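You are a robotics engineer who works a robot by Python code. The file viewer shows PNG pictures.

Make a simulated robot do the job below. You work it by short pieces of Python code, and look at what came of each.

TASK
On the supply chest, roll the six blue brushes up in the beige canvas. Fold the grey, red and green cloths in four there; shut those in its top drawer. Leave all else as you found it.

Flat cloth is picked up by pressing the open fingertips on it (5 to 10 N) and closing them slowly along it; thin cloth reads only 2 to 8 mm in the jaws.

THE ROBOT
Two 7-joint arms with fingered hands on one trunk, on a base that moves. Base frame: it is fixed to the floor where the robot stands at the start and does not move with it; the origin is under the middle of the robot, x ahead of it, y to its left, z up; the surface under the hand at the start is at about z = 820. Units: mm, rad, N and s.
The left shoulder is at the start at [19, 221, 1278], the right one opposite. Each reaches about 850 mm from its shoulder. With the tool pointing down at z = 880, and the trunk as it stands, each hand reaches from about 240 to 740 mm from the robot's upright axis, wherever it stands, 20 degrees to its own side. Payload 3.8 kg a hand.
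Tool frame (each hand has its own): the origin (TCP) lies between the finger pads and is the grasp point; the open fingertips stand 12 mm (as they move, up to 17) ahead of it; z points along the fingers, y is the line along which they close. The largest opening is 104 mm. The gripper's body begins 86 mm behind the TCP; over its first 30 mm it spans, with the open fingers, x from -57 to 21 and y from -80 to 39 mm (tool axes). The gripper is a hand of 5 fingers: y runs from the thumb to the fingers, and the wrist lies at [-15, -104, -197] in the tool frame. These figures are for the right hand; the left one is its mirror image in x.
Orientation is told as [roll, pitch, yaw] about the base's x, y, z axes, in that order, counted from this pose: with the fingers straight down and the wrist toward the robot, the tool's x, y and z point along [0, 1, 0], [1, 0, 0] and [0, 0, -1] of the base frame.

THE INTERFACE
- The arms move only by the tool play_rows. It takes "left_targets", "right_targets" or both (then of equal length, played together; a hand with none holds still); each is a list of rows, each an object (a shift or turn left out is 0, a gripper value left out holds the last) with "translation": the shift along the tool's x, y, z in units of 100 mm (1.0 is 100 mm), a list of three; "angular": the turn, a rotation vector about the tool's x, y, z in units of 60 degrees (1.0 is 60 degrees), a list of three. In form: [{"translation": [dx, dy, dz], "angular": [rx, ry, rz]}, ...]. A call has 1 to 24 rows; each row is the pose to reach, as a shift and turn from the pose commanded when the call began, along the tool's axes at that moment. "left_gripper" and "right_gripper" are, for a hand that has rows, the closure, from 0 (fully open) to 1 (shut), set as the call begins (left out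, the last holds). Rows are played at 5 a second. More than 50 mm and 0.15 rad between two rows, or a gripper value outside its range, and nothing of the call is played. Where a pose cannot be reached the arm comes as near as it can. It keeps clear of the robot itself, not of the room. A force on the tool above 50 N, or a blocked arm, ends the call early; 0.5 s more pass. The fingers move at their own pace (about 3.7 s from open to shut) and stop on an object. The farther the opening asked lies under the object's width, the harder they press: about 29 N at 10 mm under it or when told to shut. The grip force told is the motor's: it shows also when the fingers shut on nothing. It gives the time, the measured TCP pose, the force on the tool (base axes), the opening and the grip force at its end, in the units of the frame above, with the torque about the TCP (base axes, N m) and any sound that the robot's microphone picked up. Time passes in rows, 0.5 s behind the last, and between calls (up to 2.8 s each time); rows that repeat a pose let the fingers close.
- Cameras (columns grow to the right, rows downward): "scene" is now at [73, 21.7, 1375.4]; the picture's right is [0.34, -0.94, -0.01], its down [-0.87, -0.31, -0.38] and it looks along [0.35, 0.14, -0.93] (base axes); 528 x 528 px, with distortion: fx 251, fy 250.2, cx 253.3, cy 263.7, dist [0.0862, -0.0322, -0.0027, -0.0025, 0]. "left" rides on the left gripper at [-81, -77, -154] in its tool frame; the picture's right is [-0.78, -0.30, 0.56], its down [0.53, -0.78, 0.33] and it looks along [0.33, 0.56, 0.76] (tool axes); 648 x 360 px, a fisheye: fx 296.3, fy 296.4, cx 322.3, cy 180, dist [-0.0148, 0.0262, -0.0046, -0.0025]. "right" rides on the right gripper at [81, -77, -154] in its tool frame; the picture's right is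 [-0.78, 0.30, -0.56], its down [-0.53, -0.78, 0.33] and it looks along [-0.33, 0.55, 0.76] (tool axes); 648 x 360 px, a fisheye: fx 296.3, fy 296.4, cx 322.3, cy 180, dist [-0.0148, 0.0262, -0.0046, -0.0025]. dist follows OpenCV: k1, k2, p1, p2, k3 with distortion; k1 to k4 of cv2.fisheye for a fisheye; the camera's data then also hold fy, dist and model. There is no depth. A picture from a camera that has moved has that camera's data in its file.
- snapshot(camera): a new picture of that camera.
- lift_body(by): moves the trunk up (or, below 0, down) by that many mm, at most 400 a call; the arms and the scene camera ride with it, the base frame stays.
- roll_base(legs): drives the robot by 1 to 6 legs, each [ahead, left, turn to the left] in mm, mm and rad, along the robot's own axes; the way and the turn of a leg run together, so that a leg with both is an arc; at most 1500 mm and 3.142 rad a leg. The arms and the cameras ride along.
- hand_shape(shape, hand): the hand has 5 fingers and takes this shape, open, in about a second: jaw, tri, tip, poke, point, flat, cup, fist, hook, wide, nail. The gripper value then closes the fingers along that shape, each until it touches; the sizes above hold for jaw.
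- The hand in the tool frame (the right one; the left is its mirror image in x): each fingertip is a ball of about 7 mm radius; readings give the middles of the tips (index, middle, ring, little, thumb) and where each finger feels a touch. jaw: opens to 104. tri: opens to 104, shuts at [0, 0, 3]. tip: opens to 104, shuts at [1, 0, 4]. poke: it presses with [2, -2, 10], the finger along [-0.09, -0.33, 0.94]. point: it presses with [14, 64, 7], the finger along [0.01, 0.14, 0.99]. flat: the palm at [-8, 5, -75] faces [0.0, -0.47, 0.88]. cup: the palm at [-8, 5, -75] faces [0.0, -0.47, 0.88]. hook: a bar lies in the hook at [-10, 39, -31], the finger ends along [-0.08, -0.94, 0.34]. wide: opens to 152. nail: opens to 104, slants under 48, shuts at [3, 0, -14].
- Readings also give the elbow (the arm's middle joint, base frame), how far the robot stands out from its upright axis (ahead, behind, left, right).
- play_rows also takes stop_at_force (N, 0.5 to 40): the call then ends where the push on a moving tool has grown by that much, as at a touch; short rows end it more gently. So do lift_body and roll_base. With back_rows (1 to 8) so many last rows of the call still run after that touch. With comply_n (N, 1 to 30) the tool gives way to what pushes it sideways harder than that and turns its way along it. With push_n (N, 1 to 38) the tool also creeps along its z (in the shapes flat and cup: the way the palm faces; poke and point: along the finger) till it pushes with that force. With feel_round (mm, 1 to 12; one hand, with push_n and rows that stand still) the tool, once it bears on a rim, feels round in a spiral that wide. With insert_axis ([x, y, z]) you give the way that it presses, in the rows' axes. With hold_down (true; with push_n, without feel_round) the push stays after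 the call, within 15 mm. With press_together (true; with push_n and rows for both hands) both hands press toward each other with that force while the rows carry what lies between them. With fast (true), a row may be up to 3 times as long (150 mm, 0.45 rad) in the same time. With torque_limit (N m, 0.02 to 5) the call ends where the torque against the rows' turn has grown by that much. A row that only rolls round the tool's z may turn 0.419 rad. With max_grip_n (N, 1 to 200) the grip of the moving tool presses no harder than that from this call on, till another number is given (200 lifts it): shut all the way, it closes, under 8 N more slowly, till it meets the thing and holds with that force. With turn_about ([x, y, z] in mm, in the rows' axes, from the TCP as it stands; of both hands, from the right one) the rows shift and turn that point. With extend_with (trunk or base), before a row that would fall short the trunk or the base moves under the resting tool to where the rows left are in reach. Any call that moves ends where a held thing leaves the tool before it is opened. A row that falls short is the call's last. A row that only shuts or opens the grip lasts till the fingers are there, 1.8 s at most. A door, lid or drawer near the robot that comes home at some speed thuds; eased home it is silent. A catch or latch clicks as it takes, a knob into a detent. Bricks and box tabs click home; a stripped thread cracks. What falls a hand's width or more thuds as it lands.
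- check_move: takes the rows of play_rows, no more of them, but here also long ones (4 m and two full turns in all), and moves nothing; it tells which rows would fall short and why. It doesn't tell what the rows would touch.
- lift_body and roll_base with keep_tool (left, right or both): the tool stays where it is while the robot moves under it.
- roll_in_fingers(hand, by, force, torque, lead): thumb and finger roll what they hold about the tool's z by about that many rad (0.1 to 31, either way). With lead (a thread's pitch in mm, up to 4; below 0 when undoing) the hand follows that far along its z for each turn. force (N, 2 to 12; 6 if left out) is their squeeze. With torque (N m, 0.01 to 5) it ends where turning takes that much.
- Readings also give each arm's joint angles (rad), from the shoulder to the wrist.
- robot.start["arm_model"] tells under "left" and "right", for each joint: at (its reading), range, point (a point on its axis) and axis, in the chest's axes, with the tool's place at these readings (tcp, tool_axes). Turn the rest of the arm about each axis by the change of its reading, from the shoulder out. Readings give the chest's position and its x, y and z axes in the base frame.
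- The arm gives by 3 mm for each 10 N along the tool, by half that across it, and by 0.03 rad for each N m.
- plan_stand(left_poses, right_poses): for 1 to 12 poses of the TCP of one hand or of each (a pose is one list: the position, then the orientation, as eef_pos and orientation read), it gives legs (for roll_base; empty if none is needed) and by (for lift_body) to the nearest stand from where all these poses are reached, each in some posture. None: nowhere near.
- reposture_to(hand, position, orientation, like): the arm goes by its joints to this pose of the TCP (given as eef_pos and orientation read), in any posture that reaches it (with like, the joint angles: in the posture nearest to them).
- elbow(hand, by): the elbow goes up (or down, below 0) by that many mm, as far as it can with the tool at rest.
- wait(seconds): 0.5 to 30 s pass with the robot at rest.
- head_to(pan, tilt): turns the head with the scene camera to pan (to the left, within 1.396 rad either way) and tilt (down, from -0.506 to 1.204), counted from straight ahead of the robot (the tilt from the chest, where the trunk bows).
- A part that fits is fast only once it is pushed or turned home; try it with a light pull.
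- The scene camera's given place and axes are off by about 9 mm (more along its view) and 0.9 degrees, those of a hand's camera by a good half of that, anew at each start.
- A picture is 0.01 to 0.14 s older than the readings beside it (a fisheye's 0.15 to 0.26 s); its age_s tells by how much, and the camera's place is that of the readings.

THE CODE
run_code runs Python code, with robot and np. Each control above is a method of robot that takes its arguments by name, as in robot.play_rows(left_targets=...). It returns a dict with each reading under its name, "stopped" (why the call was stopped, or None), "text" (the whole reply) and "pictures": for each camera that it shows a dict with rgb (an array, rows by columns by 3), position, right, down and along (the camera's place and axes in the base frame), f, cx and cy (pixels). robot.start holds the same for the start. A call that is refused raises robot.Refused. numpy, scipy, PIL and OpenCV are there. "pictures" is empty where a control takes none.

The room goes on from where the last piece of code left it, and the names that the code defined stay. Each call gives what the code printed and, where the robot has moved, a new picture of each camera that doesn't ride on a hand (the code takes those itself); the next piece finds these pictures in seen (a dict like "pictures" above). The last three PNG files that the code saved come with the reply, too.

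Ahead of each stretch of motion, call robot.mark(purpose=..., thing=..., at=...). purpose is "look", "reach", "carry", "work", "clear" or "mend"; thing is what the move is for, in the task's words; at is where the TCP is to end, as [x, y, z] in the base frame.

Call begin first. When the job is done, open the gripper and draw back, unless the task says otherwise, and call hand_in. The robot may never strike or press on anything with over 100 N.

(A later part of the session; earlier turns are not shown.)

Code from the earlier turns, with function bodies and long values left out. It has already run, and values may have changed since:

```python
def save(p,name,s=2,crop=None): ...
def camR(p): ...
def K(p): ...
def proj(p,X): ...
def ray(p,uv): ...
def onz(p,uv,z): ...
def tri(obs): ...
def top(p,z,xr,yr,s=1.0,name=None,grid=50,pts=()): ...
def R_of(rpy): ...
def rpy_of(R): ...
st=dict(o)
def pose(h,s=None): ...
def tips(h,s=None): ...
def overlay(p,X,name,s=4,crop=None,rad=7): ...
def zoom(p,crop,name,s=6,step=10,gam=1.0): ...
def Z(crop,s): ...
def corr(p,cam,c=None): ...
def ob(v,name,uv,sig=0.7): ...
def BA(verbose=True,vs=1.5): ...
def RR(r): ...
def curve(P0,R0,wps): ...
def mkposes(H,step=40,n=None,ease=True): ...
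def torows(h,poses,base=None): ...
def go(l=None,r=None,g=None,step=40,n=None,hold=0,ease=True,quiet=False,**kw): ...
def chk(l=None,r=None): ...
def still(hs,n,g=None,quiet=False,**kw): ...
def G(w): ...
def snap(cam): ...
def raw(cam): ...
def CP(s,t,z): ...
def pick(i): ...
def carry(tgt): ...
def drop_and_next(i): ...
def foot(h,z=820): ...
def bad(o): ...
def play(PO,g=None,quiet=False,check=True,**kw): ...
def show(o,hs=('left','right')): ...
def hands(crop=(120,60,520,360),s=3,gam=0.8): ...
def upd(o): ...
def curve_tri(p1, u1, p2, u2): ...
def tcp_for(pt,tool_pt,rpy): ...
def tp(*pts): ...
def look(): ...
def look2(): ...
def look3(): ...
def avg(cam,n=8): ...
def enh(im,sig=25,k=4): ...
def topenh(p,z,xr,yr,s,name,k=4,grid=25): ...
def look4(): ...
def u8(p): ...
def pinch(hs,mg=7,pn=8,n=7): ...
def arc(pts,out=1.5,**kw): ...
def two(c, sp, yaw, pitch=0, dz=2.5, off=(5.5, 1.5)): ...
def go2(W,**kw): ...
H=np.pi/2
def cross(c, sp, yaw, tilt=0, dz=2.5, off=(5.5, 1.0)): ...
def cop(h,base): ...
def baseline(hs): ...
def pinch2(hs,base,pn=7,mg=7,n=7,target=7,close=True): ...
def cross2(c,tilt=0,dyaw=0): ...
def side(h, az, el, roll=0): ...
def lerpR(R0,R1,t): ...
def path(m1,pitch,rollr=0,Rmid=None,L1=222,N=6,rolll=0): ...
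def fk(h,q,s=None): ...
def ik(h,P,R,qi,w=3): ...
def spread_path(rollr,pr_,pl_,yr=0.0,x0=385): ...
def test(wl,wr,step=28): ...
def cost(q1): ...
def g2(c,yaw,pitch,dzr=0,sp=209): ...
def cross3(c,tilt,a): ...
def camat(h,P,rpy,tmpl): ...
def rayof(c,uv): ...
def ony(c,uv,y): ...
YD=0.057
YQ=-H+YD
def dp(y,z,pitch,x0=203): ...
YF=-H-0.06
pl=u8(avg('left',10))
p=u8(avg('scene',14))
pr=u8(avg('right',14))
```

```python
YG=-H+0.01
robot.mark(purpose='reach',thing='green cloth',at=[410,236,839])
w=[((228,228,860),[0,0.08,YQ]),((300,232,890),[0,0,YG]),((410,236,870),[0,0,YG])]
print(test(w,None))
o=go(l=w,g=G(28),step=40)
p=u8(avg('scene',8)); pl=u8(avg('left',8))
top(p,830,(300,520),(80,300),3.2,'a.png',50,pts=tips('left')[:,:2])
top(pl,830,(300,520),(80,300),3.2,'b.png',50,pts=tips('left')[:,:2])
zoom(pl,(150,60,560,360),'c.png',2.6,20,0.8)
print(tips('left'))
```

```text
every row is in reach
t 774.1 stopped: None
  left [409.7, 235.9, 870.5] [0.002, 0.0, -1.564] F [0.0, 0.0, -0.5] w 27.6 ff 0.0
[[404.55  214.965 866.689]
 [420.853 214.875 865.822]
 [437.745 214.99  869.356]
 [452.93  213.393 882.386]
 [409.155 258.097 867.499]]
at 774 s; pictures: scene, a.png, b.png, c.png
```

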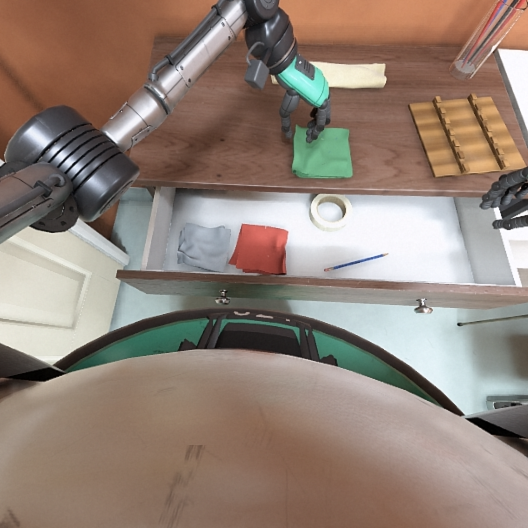

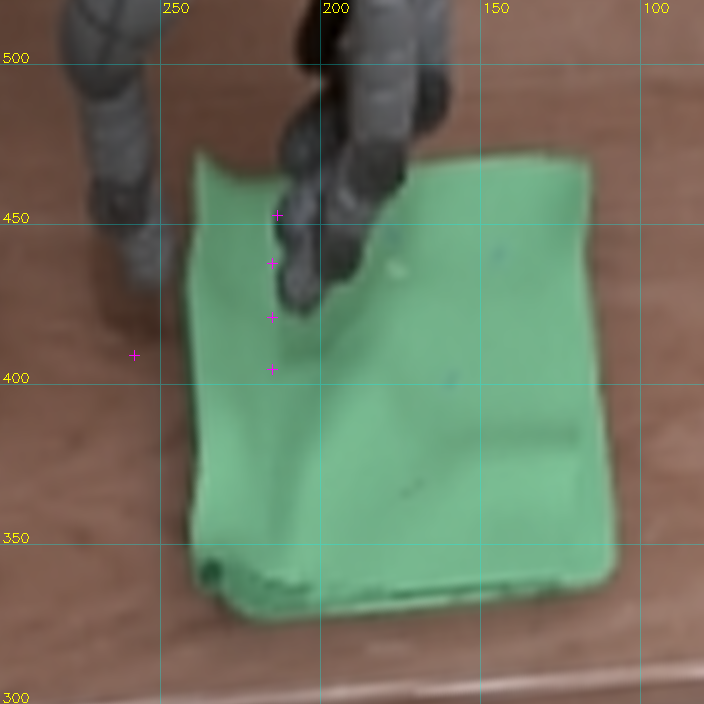

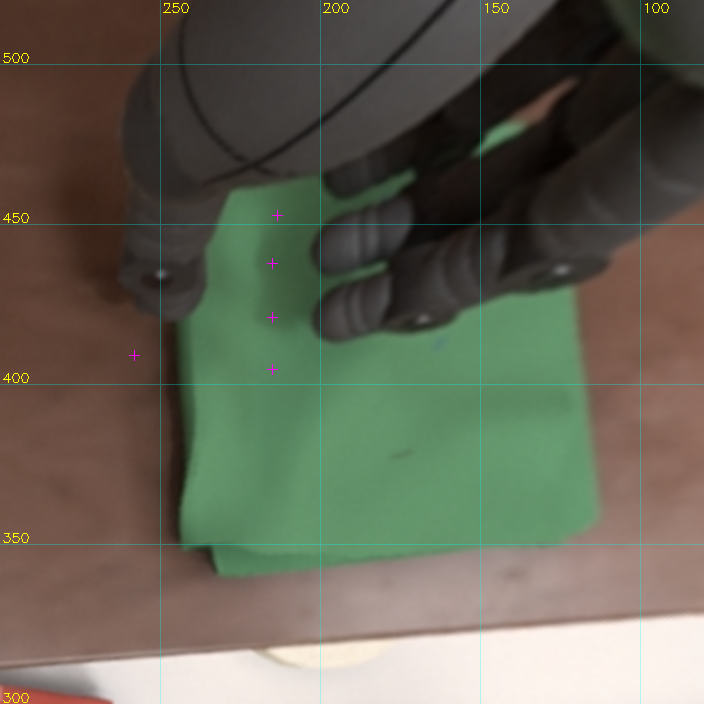

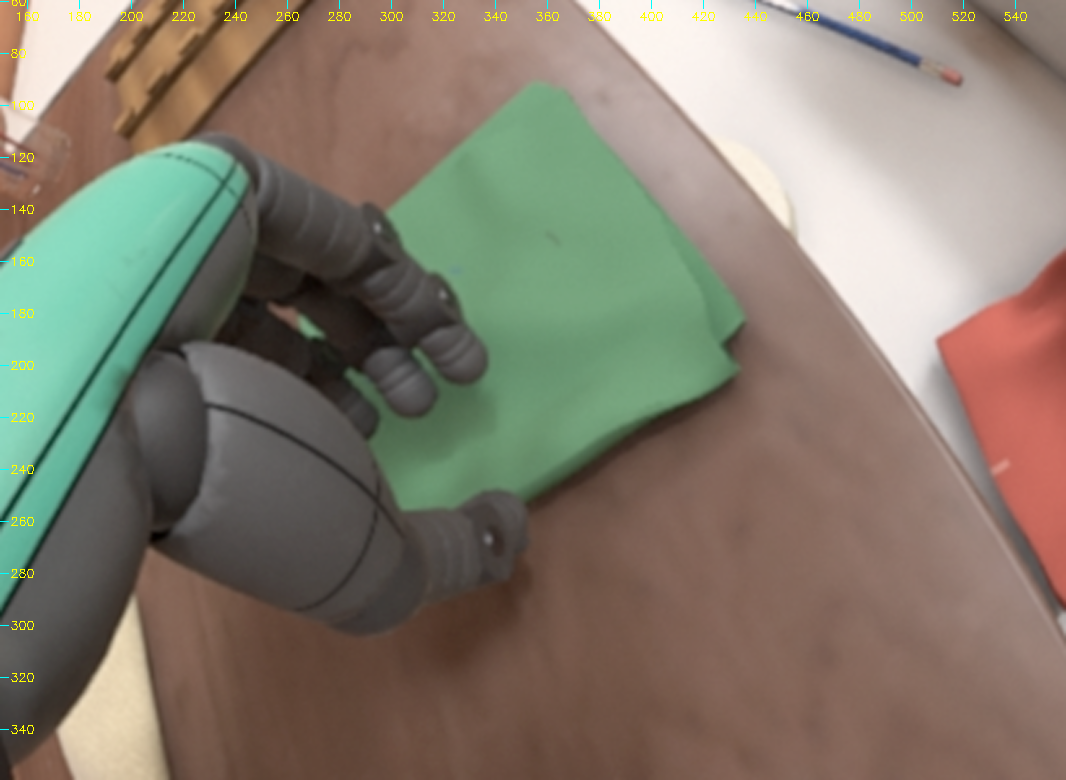

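```python
base=baseline(['left'])
o=go(l=[((410,236,839),[0,0,YG])],step=16)
o=still(['left'],3,push_n=5)
print(cop('left',base))
o=still(['left'],6,g=1,push_n=5,max_grip_n=7)
robot.mark(purpose='carry',thing='green cloth',at=[222,140,688])
P,_=pose('left')
o=go(l=[((P[0],P[1]-3,P[2]+34),[0,0,YG])],step=12)
pl=u8(avg('left',6)); p=u8(avg('scene',6))
zoom(pl,(150,60,560,360),'a.png',2.6,20,0.8)
zoom(p,(250,70,390,190),'b.png',6,10,0.8)
```

```text
t 775.0 stopped: None
  left [410.7, 235.8, 838.9] [0.003, 0.002, -1.564] F [0.0, 0.4, -0.1] w 27.6 ff 0.0
t 775.9 stopped: None
  left [410.1, 234.8, 835.8] [0.005, -0.003, -1.564] F [0.0, 0.4, 3.9] w 27.9 ff 0.1
  * left_mean force [0.02, 0.56, 1.91]
(28.271947091546714, -0.1925708915413407, np.float64(4.4))
t 778.7 stopped: None
  left [409.6, 234.9, 836.3] [0.005, -0.002, -1.565] F [-0.2, -0.1, 5.3] w 0.0 ff 7.0
  * left_mean force [-0.77, -0.24, 5.28]
t 780.0 stopped: None
  left [410.6, 233.1, 868.1] [-0.005, 0.0, -1.555] F [0.3, 0.4, -0.1] w 0.0 ff 6.7
at 780 s; pictures: scene, a.png, b.png
```

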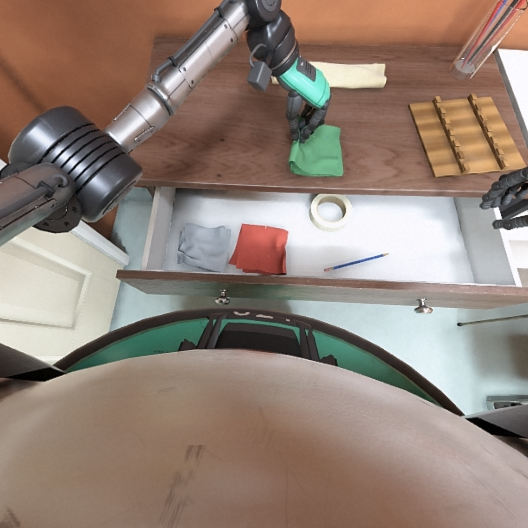

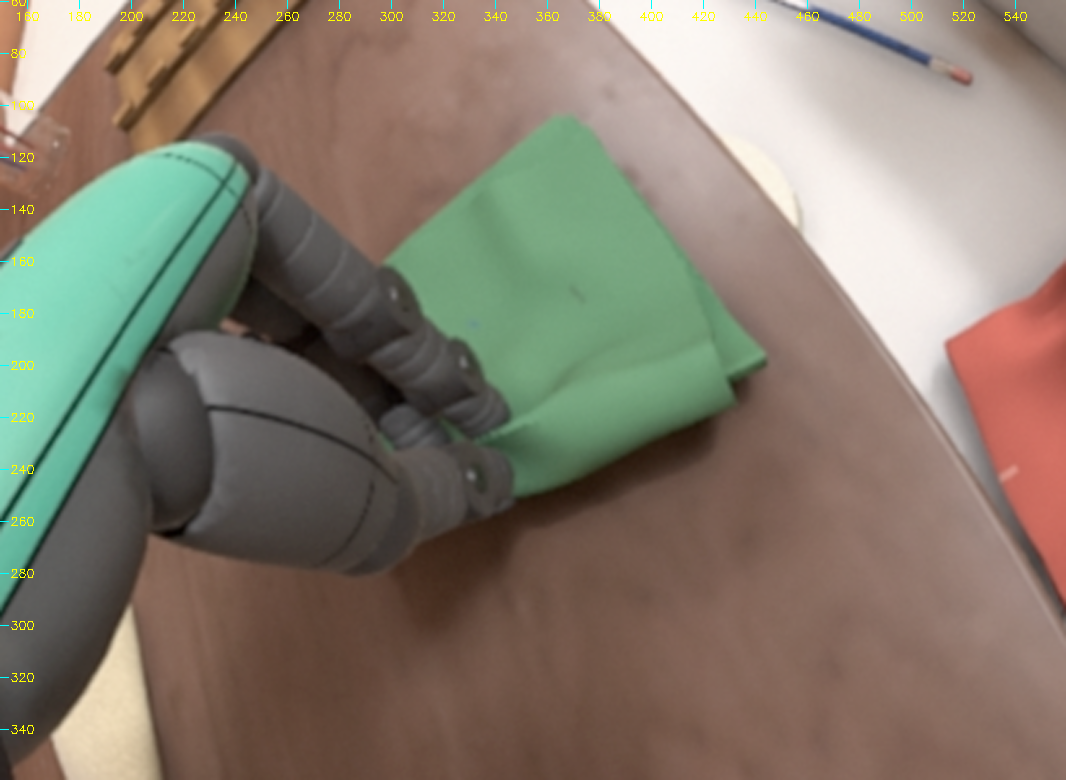

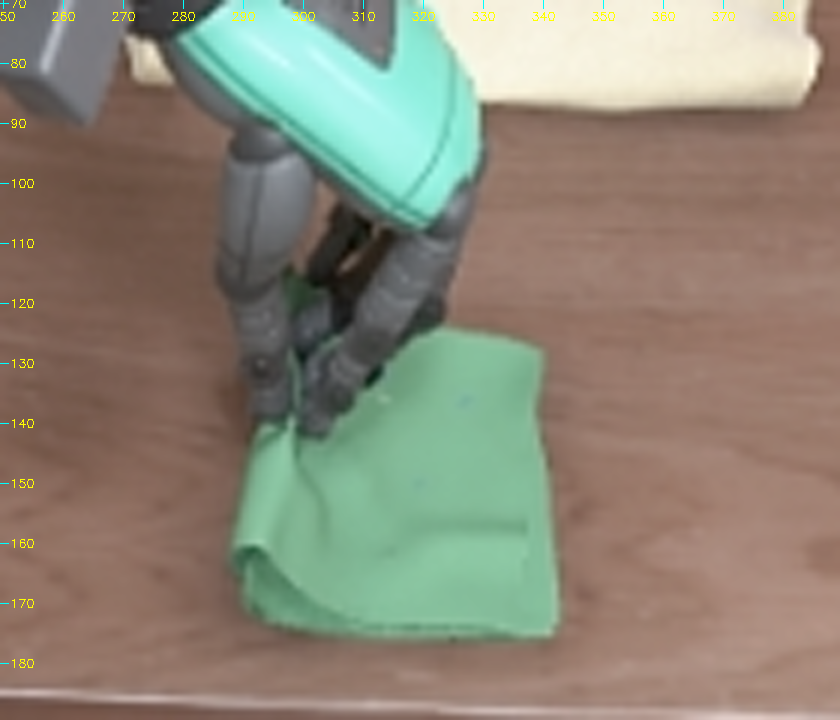

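```python
pl=u8(avg('left',14)); p=u8(avg('scene',20))
zoom(p,(278,130,330,182),'a.png',18,5,1.0)
zoom(pl,(320,150,460,270),'b.png',7,10,1.0)
for uvl,uvs in [((432,213.5),(288.7,161)),((444.5,197),(292,171)),((444.5,197),(291,165)),((444.5,197),(295,173))]:
    print(tri([(pl,uvl),(p,uvs)]))
```

```text
(array([352.597, 250.314, 844.644]), [1.4006961695971185, 1.4006961695972073])
(array([341.349, 239.686, 828.297]), [1.2198322373834518, 1.219832237383449])
(array([340.88 , 245.356, 846.45 ]), [1.9607545937956217, 1.9607545937956496])
(array([342.367, 234.141, 819.88 ]), [3.7300092180555335, 3.730009218055525])
at 780 s; pictures: a.png, b.png
```

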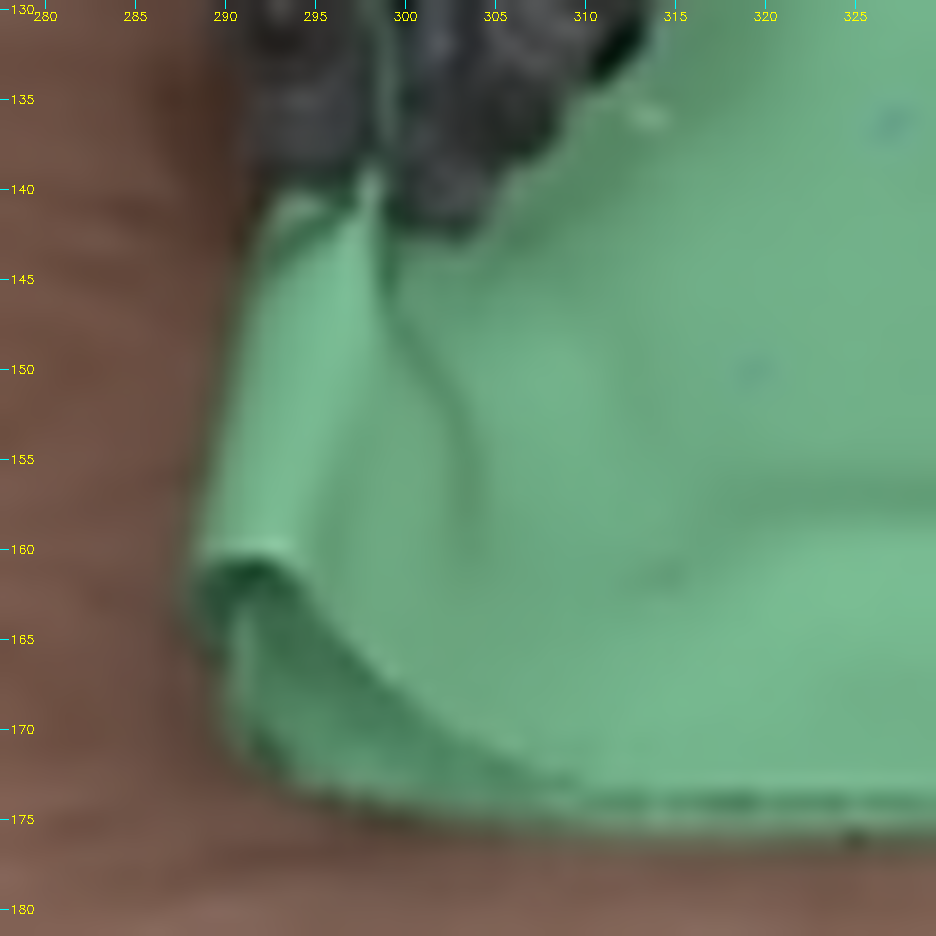

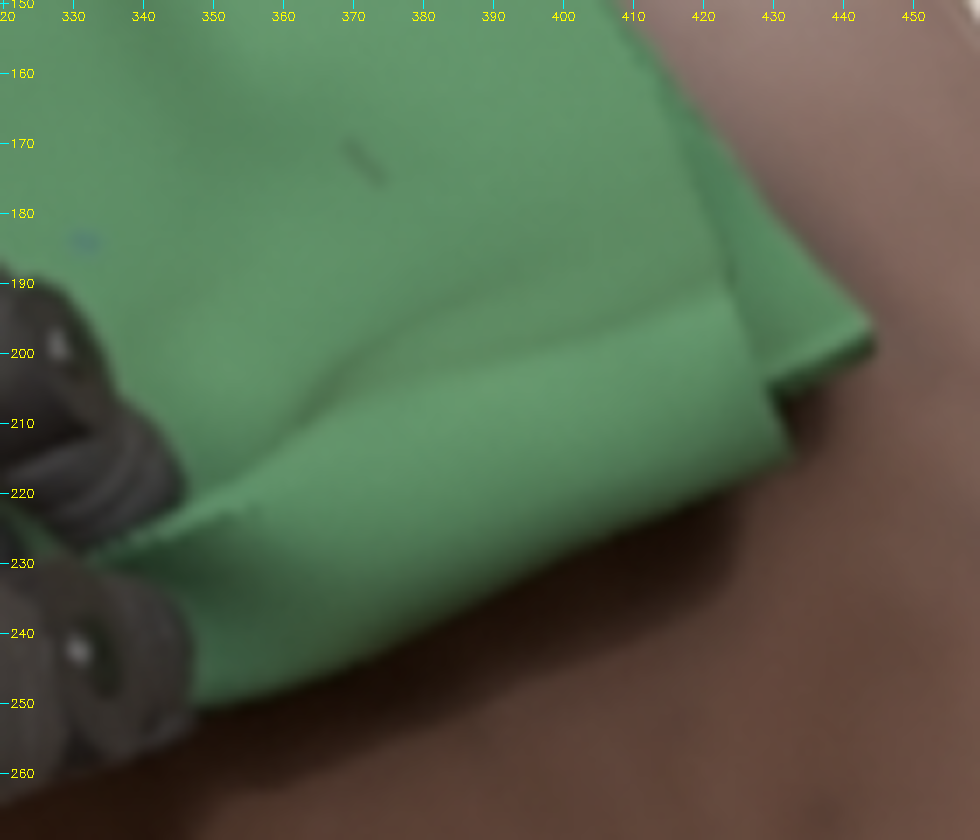

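```python
o=go(l=[((410,218,918),[0,0,YG])],step=14)
pl=u8(avg('left',10)); p=u8(avg('scene',14))
zoom(pl,(200,100,560,360),'a.png',2.8,20,0.8)
zoom(p,(270,80,360,185),'b.png',9,10,0.9)
```

```text
t 781.4 stopped: None
  left [409.8, 217.1, 917.7] [0.0, 0.005, -1.56] F [-0.2, 0.3, -0.5] w 0.0 ff 6.8
at 781 s; pictures: scene, a.png, b.png
```

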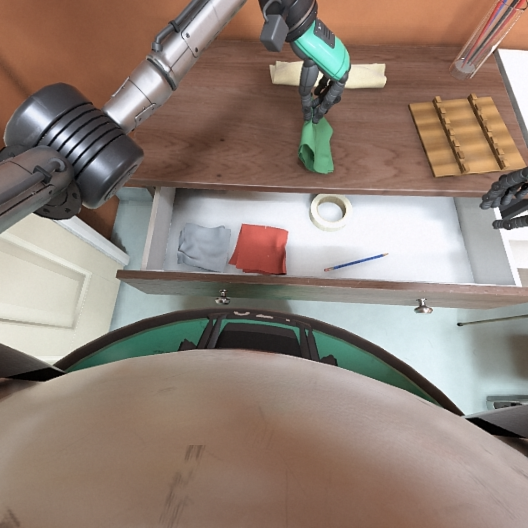

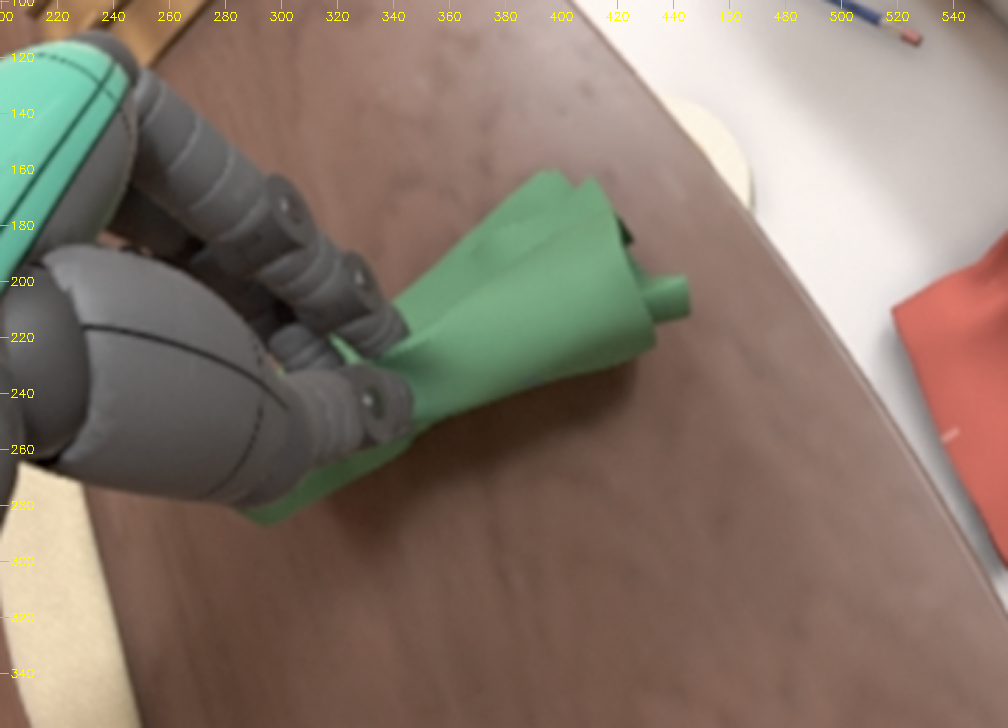

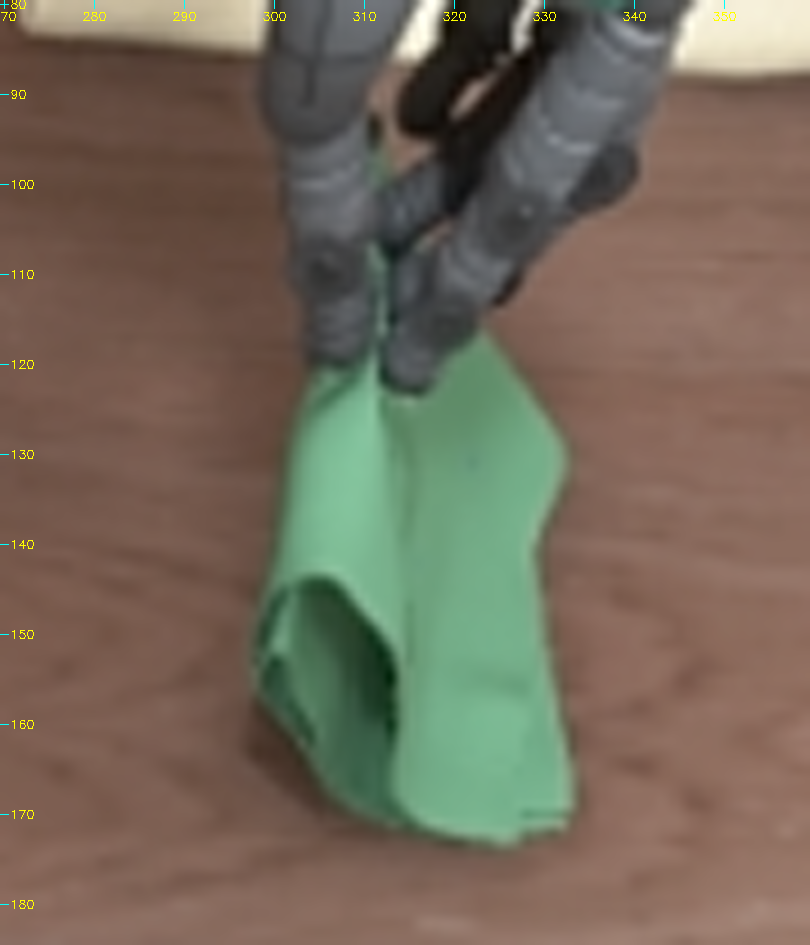

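```python
X0=204
w=[((408,205,975),[0,0,YG]),((360,225,992),[0,0,YG+0.02]),((270,280,988),[0,0,YQ]),((226,305,960),[0,0.04,YQ]),dp(318,880,.1,X0),dp(318,838,.12,X0)]
print(test(w,None))
o=go(l=w[:1],step=18)
pl=u8(avg('left',10)); p=u8(avg('scene',14))
zoom(pl,(200,100,560,360),'a.png',2.8,20,0.8)
zoom(p,(280,50,370,185),'b.png',7,10,0.9)
```

```text
every row is in reach
t 782.7 stopped: None
  left [407.8, 205.0, 974.7] [0.0, -0.003, -1.56] F [0.0, 0.5, -0.5] w 0.0 ff 6.7
at 784 s; pictures: scene, a.png, b.png
```

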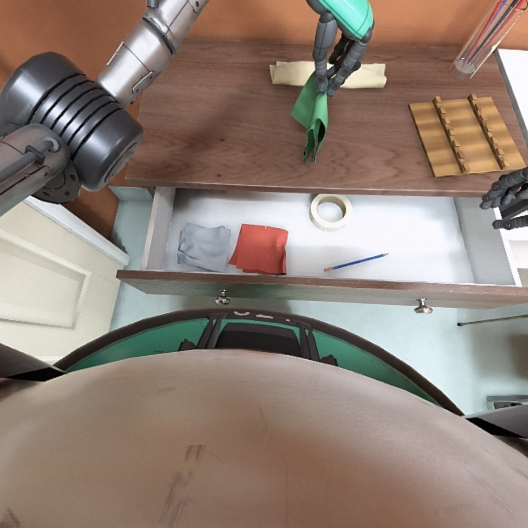

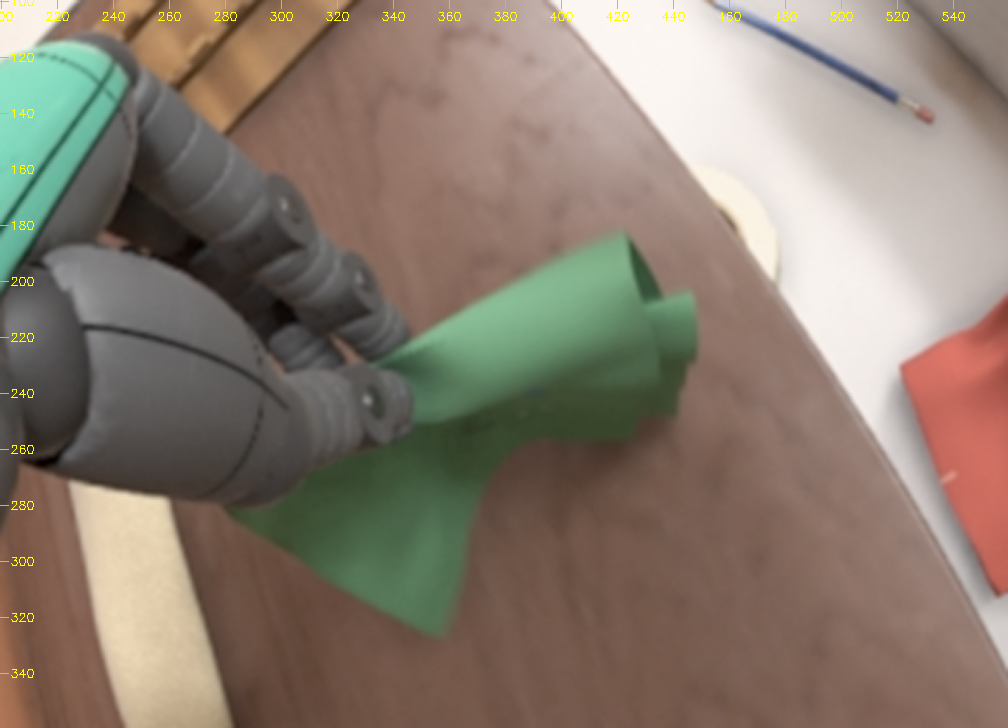

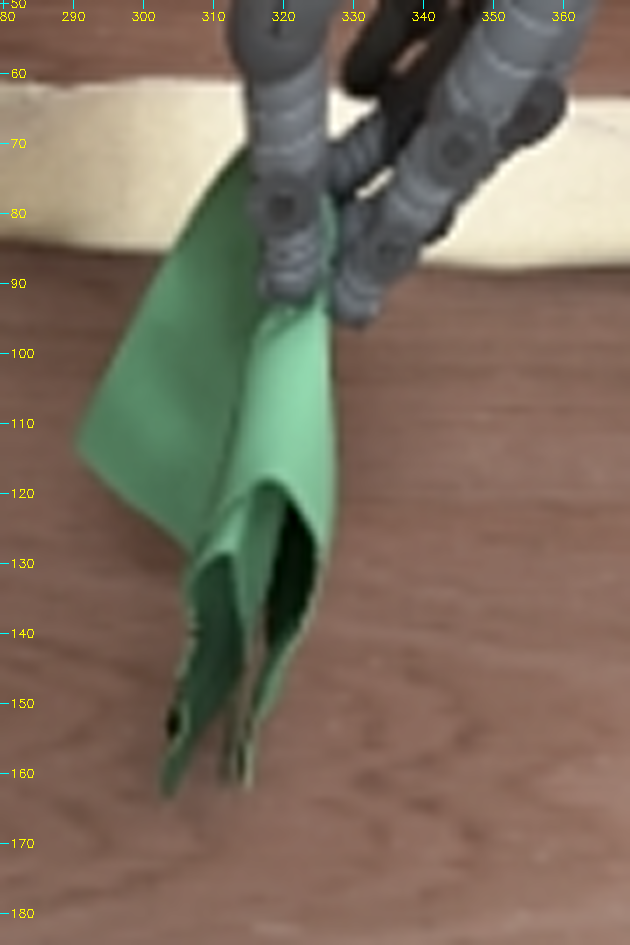

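```python
X0=202
w=[((365,222,990),[0,0,YG+0.02]),((275,285,988),[0,0,YQ]),((224,318,955),[0,0.04,YQ]),dp(326,880,.1,X0),dp(322,834,.12,X0),dp(308,812,.16,X0),dp(280,798,.22,X0),dp(246,784,.27,X0),dp(212,762,.30,X0)]
print(test(w,None))
o=go(l=w[:5],step=28)
o=go(l=w[5:],step=16)
pl=u8(avg('left',8)); p=u8(avg('scene',10)); pr=u8(avg('right',8))
zoom(pl,(200,60,610,360),'a.png',2.6,20,0.8)
zoom(p,(210,160,350,290),'b.png',7,10,0.8)
zoom(pr,(0,0,200,140),'c.png',5,20,0.8)
```

```text
every row is in reach
t 787.6 stopped: None
  left [212.2, 322.8, 834.3] [0.003, 0.118, -1.518] F [-0.1, 0.5, -0.5] w 0.0 ff 6.9
t 790.4 stopped: None
  left [218.9, 212.0, 761.6] [-0.003, 0.3, -1.51] F [-0.2, 0.1, -0.5] w 0.0 ff 6.9
at 791 s; pictures: scene, a.png, b.png, c.png
```

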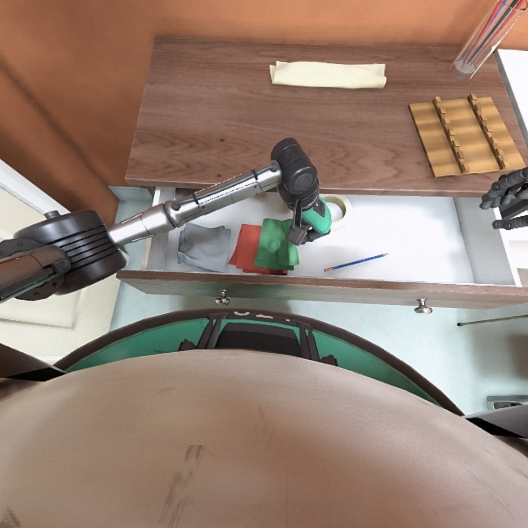

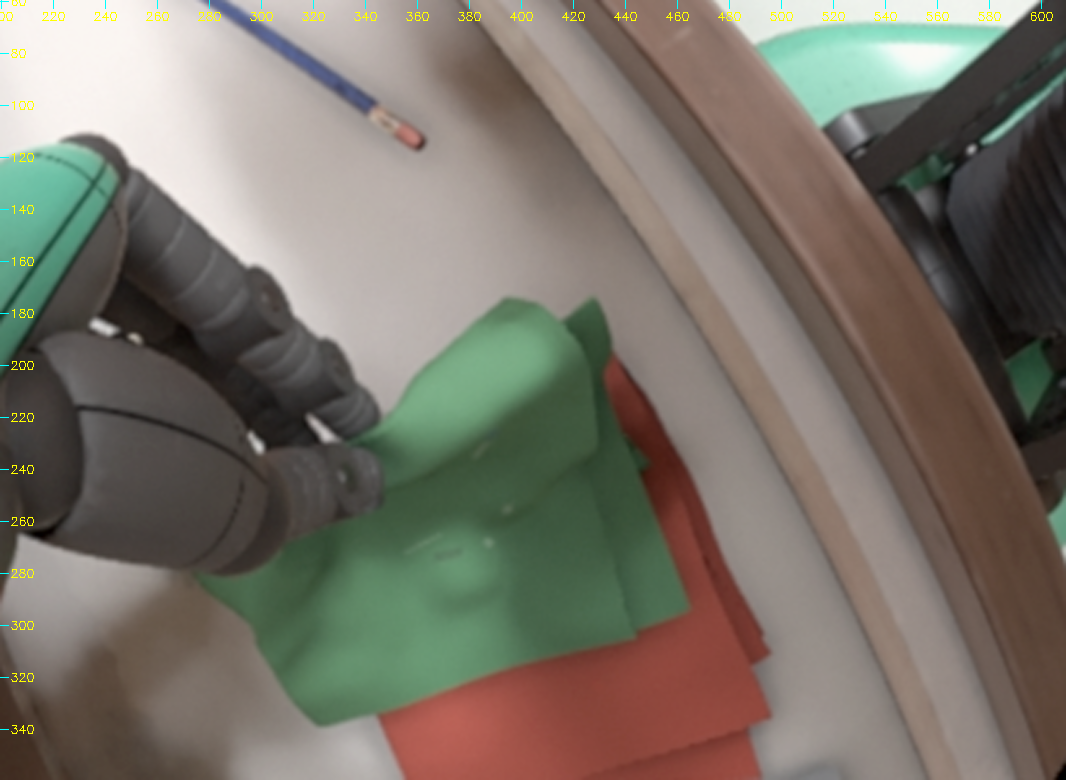

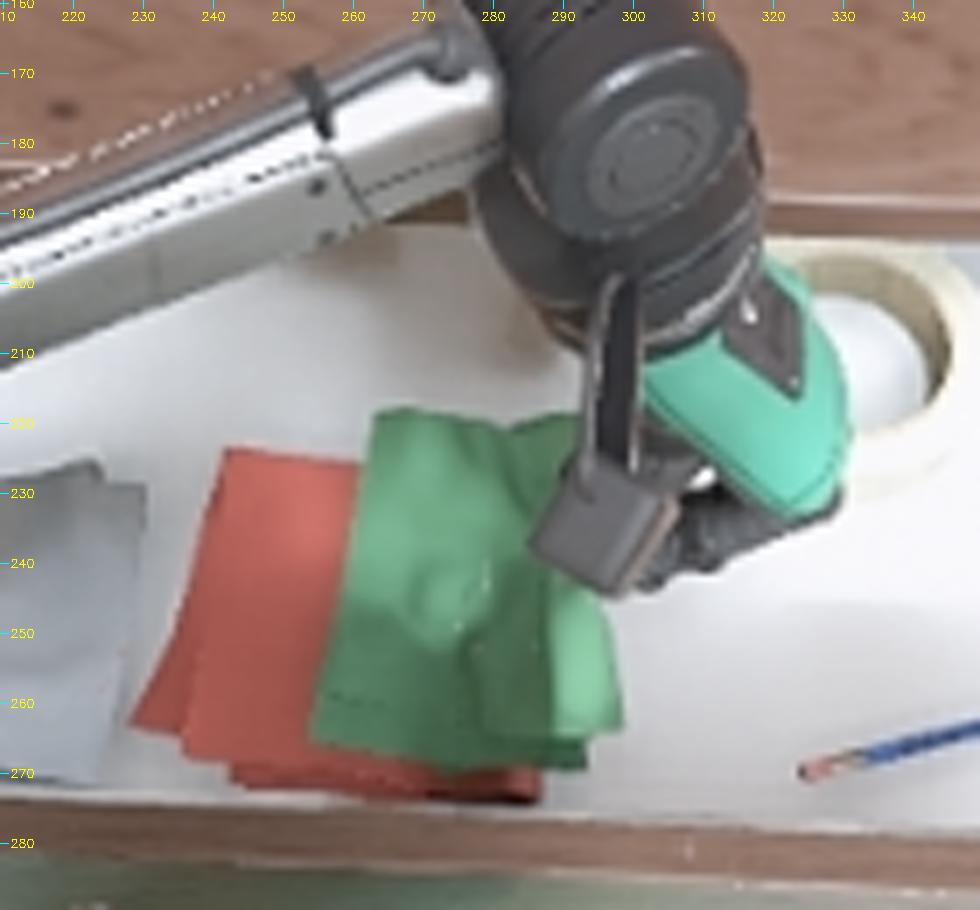

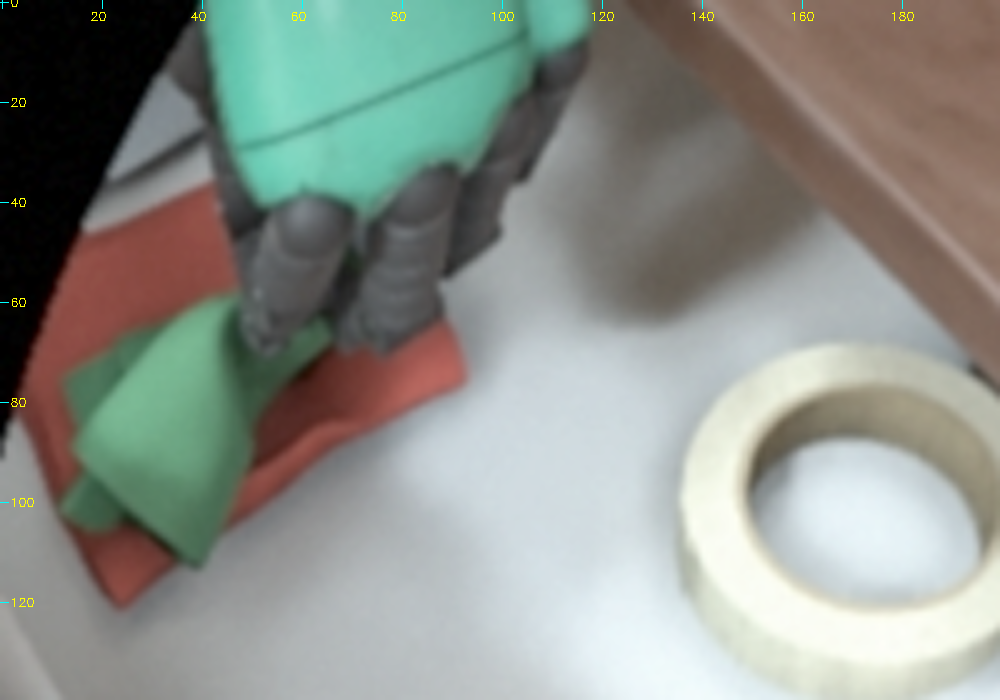

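```python
w=[dp(178,733,.30,X0),dp(152,704,.26,X0),dp(139,688,.22,X0)]
o=go(l=w,step=15)
pl=u8(avg('left',8)); p=u8(avg('scene',12)); pr=u8(avg('right',8))
top(p,672,(110,330),(90,390),3.2,'a.png',50)
zoom(pl,(200,100,610,360),'b.png',2.6,20,0.8)
zoom(pr,(0,20,200,200),'c.png',4.5,20,0.8)
```

```text
t 792.8 stopped: None
  left [222.1, 140.4, 687.5] [-0.002, 0.225, -1.515] F [0.0, 0.5, 0.0] w 0.0 ff 8.0
at 793 s; pictures: scene, a.png, b.png, c.png
```

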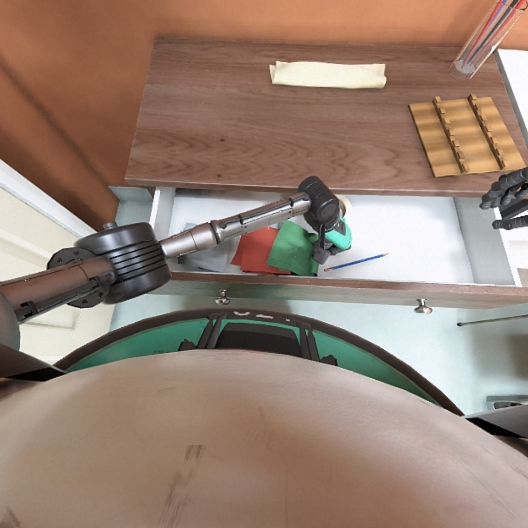

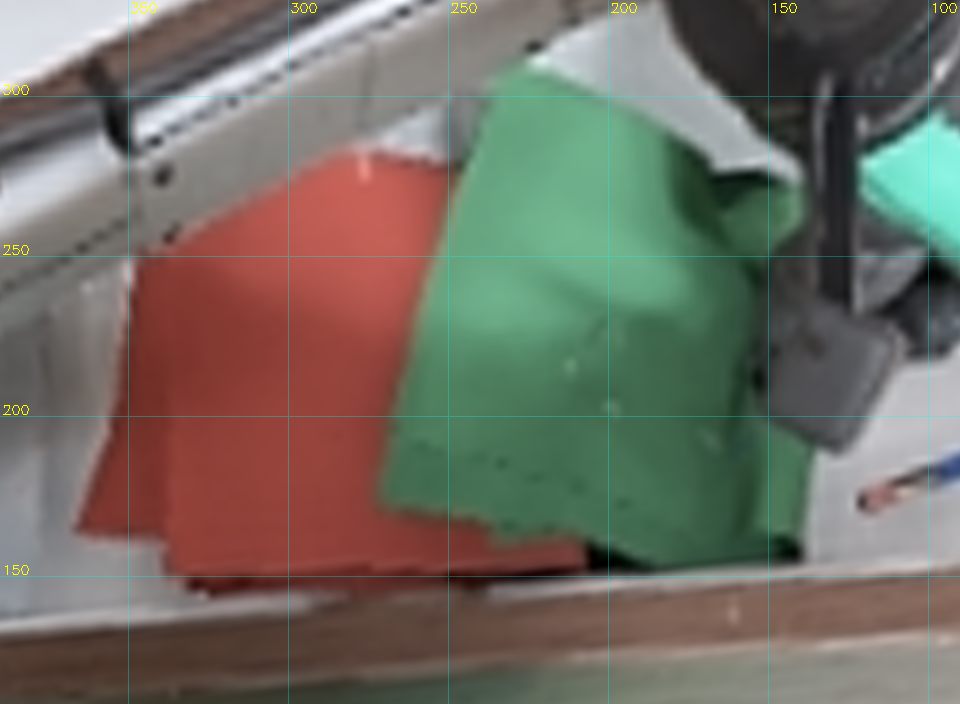

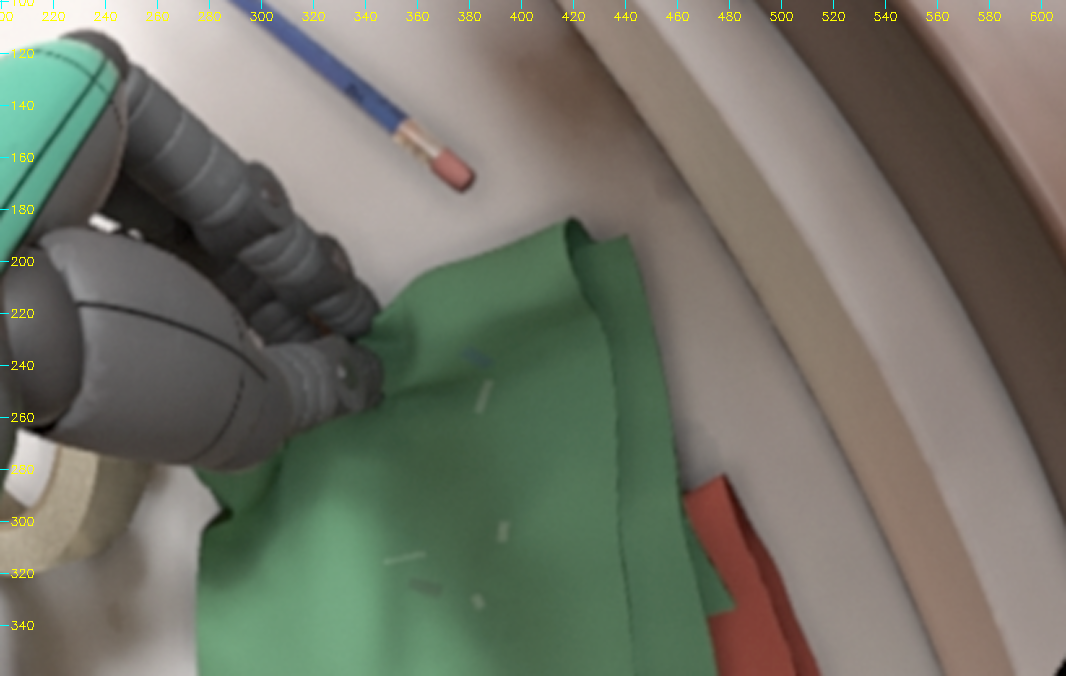

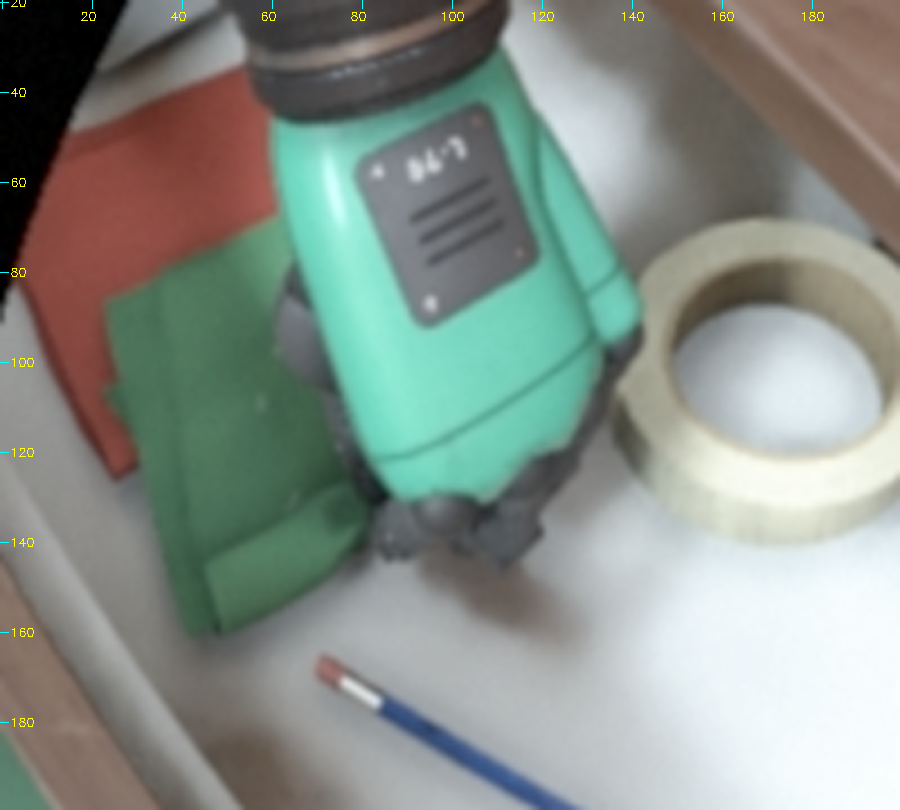

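```python
robot.mark(purpose='clear',thing='green cloth',at=[225,135,830])
o=go(l=[dp(135,690,0.22,X0)],g=G(24),n=3,hold=3)
o=go(l=[dp(130,699,0.2,X0),dp(128,750,0.16,X0),dp(135,830,0.1,X0)],step=26)
pl=u8(avg('left',10)); p=u8(avg('scene',16)); pr=u8(avg('right',10))
top(p,675,(110,340),(90,540),2.4,'a.png',50)
zoom(pl,(240,120,560,360),'b.png',3.2,20,0.8)
zoom(pr,(0,20,200,200),'c.png',4.5,20,0.8)
```

```text
t 794.0 stopped: None
  left [222.0, 134.5, 689.9] [0.002, 0.217, -1.515] F [0.1, 0.5, -0.1] w 24.8 ff 0.0
  * left_mean force [-0.02, 0.41, -0.13]
t 795.8 stopped: None
  left [222.9, 134.8, 830.3] [-0.002, 0.101, -1.513] F [0.0, 0.3, -0.4] w 24.8 ff 0.1
at 796 s; pictures: scene, a.png, b.png, c.png
```

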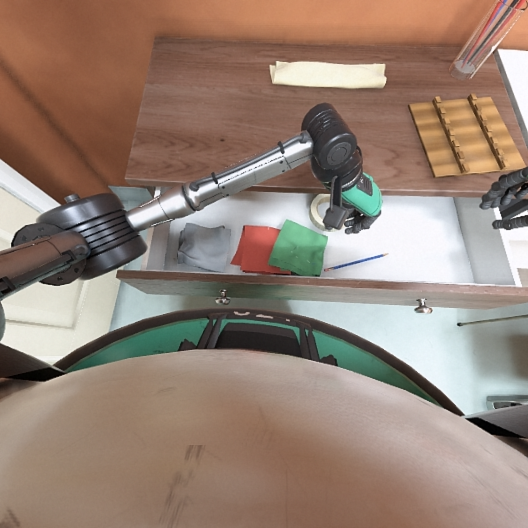

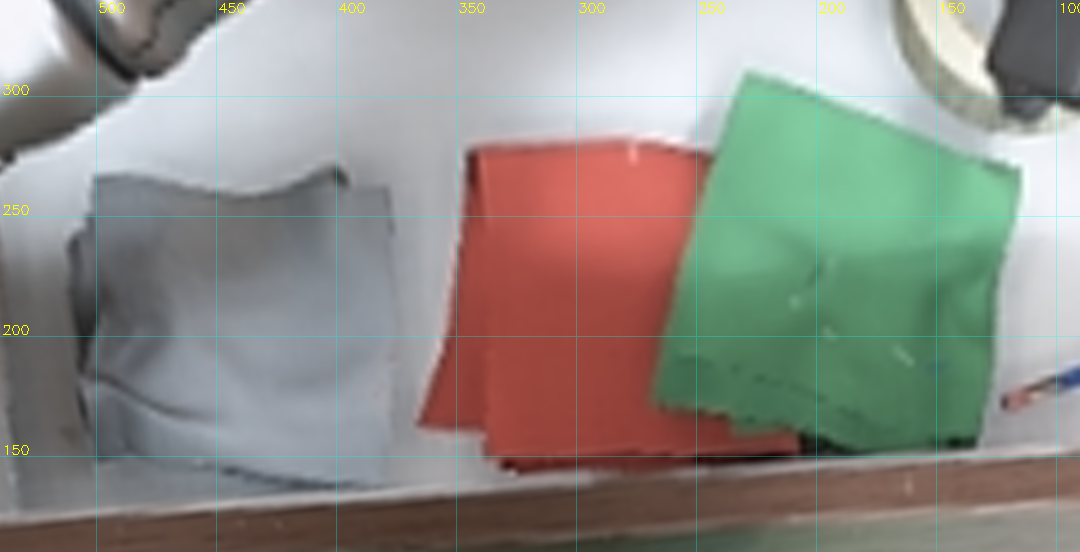

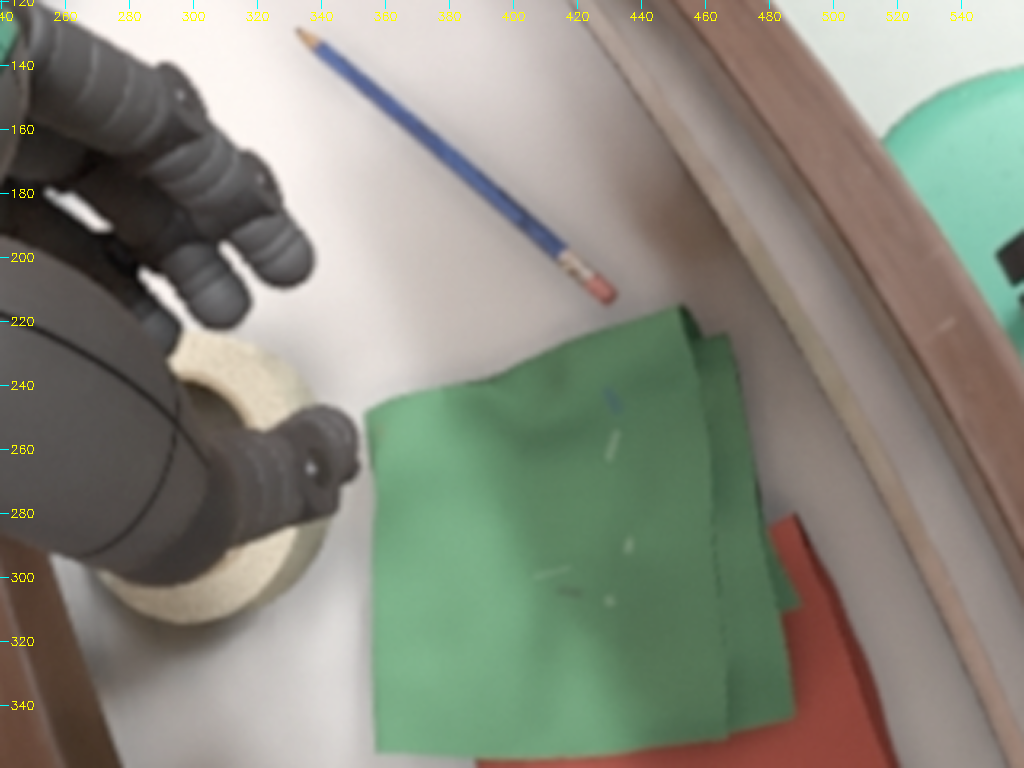

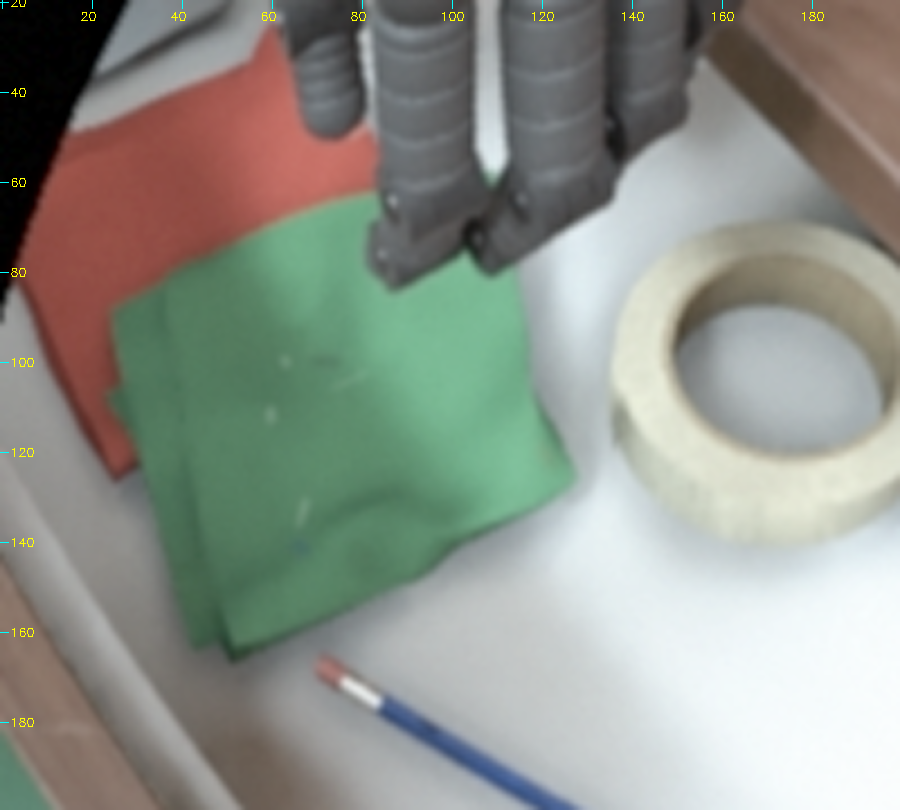

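```python
top(p,788,(0,380),(-330,620),1.15,'a.png',50)
print(st['right_joints'] if 'right_joints' in st else [k for k in st])
pit=-1.1
wr=[((130,-85,885),[0,-0.3,0.2]),((50,-50,835),[0,-0.7,0.1]),((50,-15,760),[0,-1.0,YD]),((80,-5,728),[0,pit,YD]),((335,9,728),[0,pit,YD])]
print(test(None,wr))
for k in st:
    if 'stand' in k or 'elbow' in k: print(k,st[k])
```

```text
['stopped', 'text', 'clock', 'left_eef_pos', 'left_orientation', 'left_force', 'left_torque', 'left_width', 'left_finger_force', 'left_shape', 'left_fingertips', 'left_joint angles', 'left_elbow', 'right_eef_pos', 'right_orientation', 'right_force', 'right_torque', 'right_width', 'right_finger_force', 'right_shape', 'right_fingertips', 'right_joint angles', 'right_elbow', "left joints allow a turn about the tool's z of", 'trunk travel left (down, up)', 'robot x, y, heading', 'stands out', 'chest position', 'chest axes', 'head pan, tilt']
every row is in reach
left_elbow [84.1, 506.9, 981.1]
right_elbow [-82.9, -199.9, 1335.1]
stands out [430.0, 370.0, 320.0, 550.0]
at 796 s; pictures: scene, a.png
```

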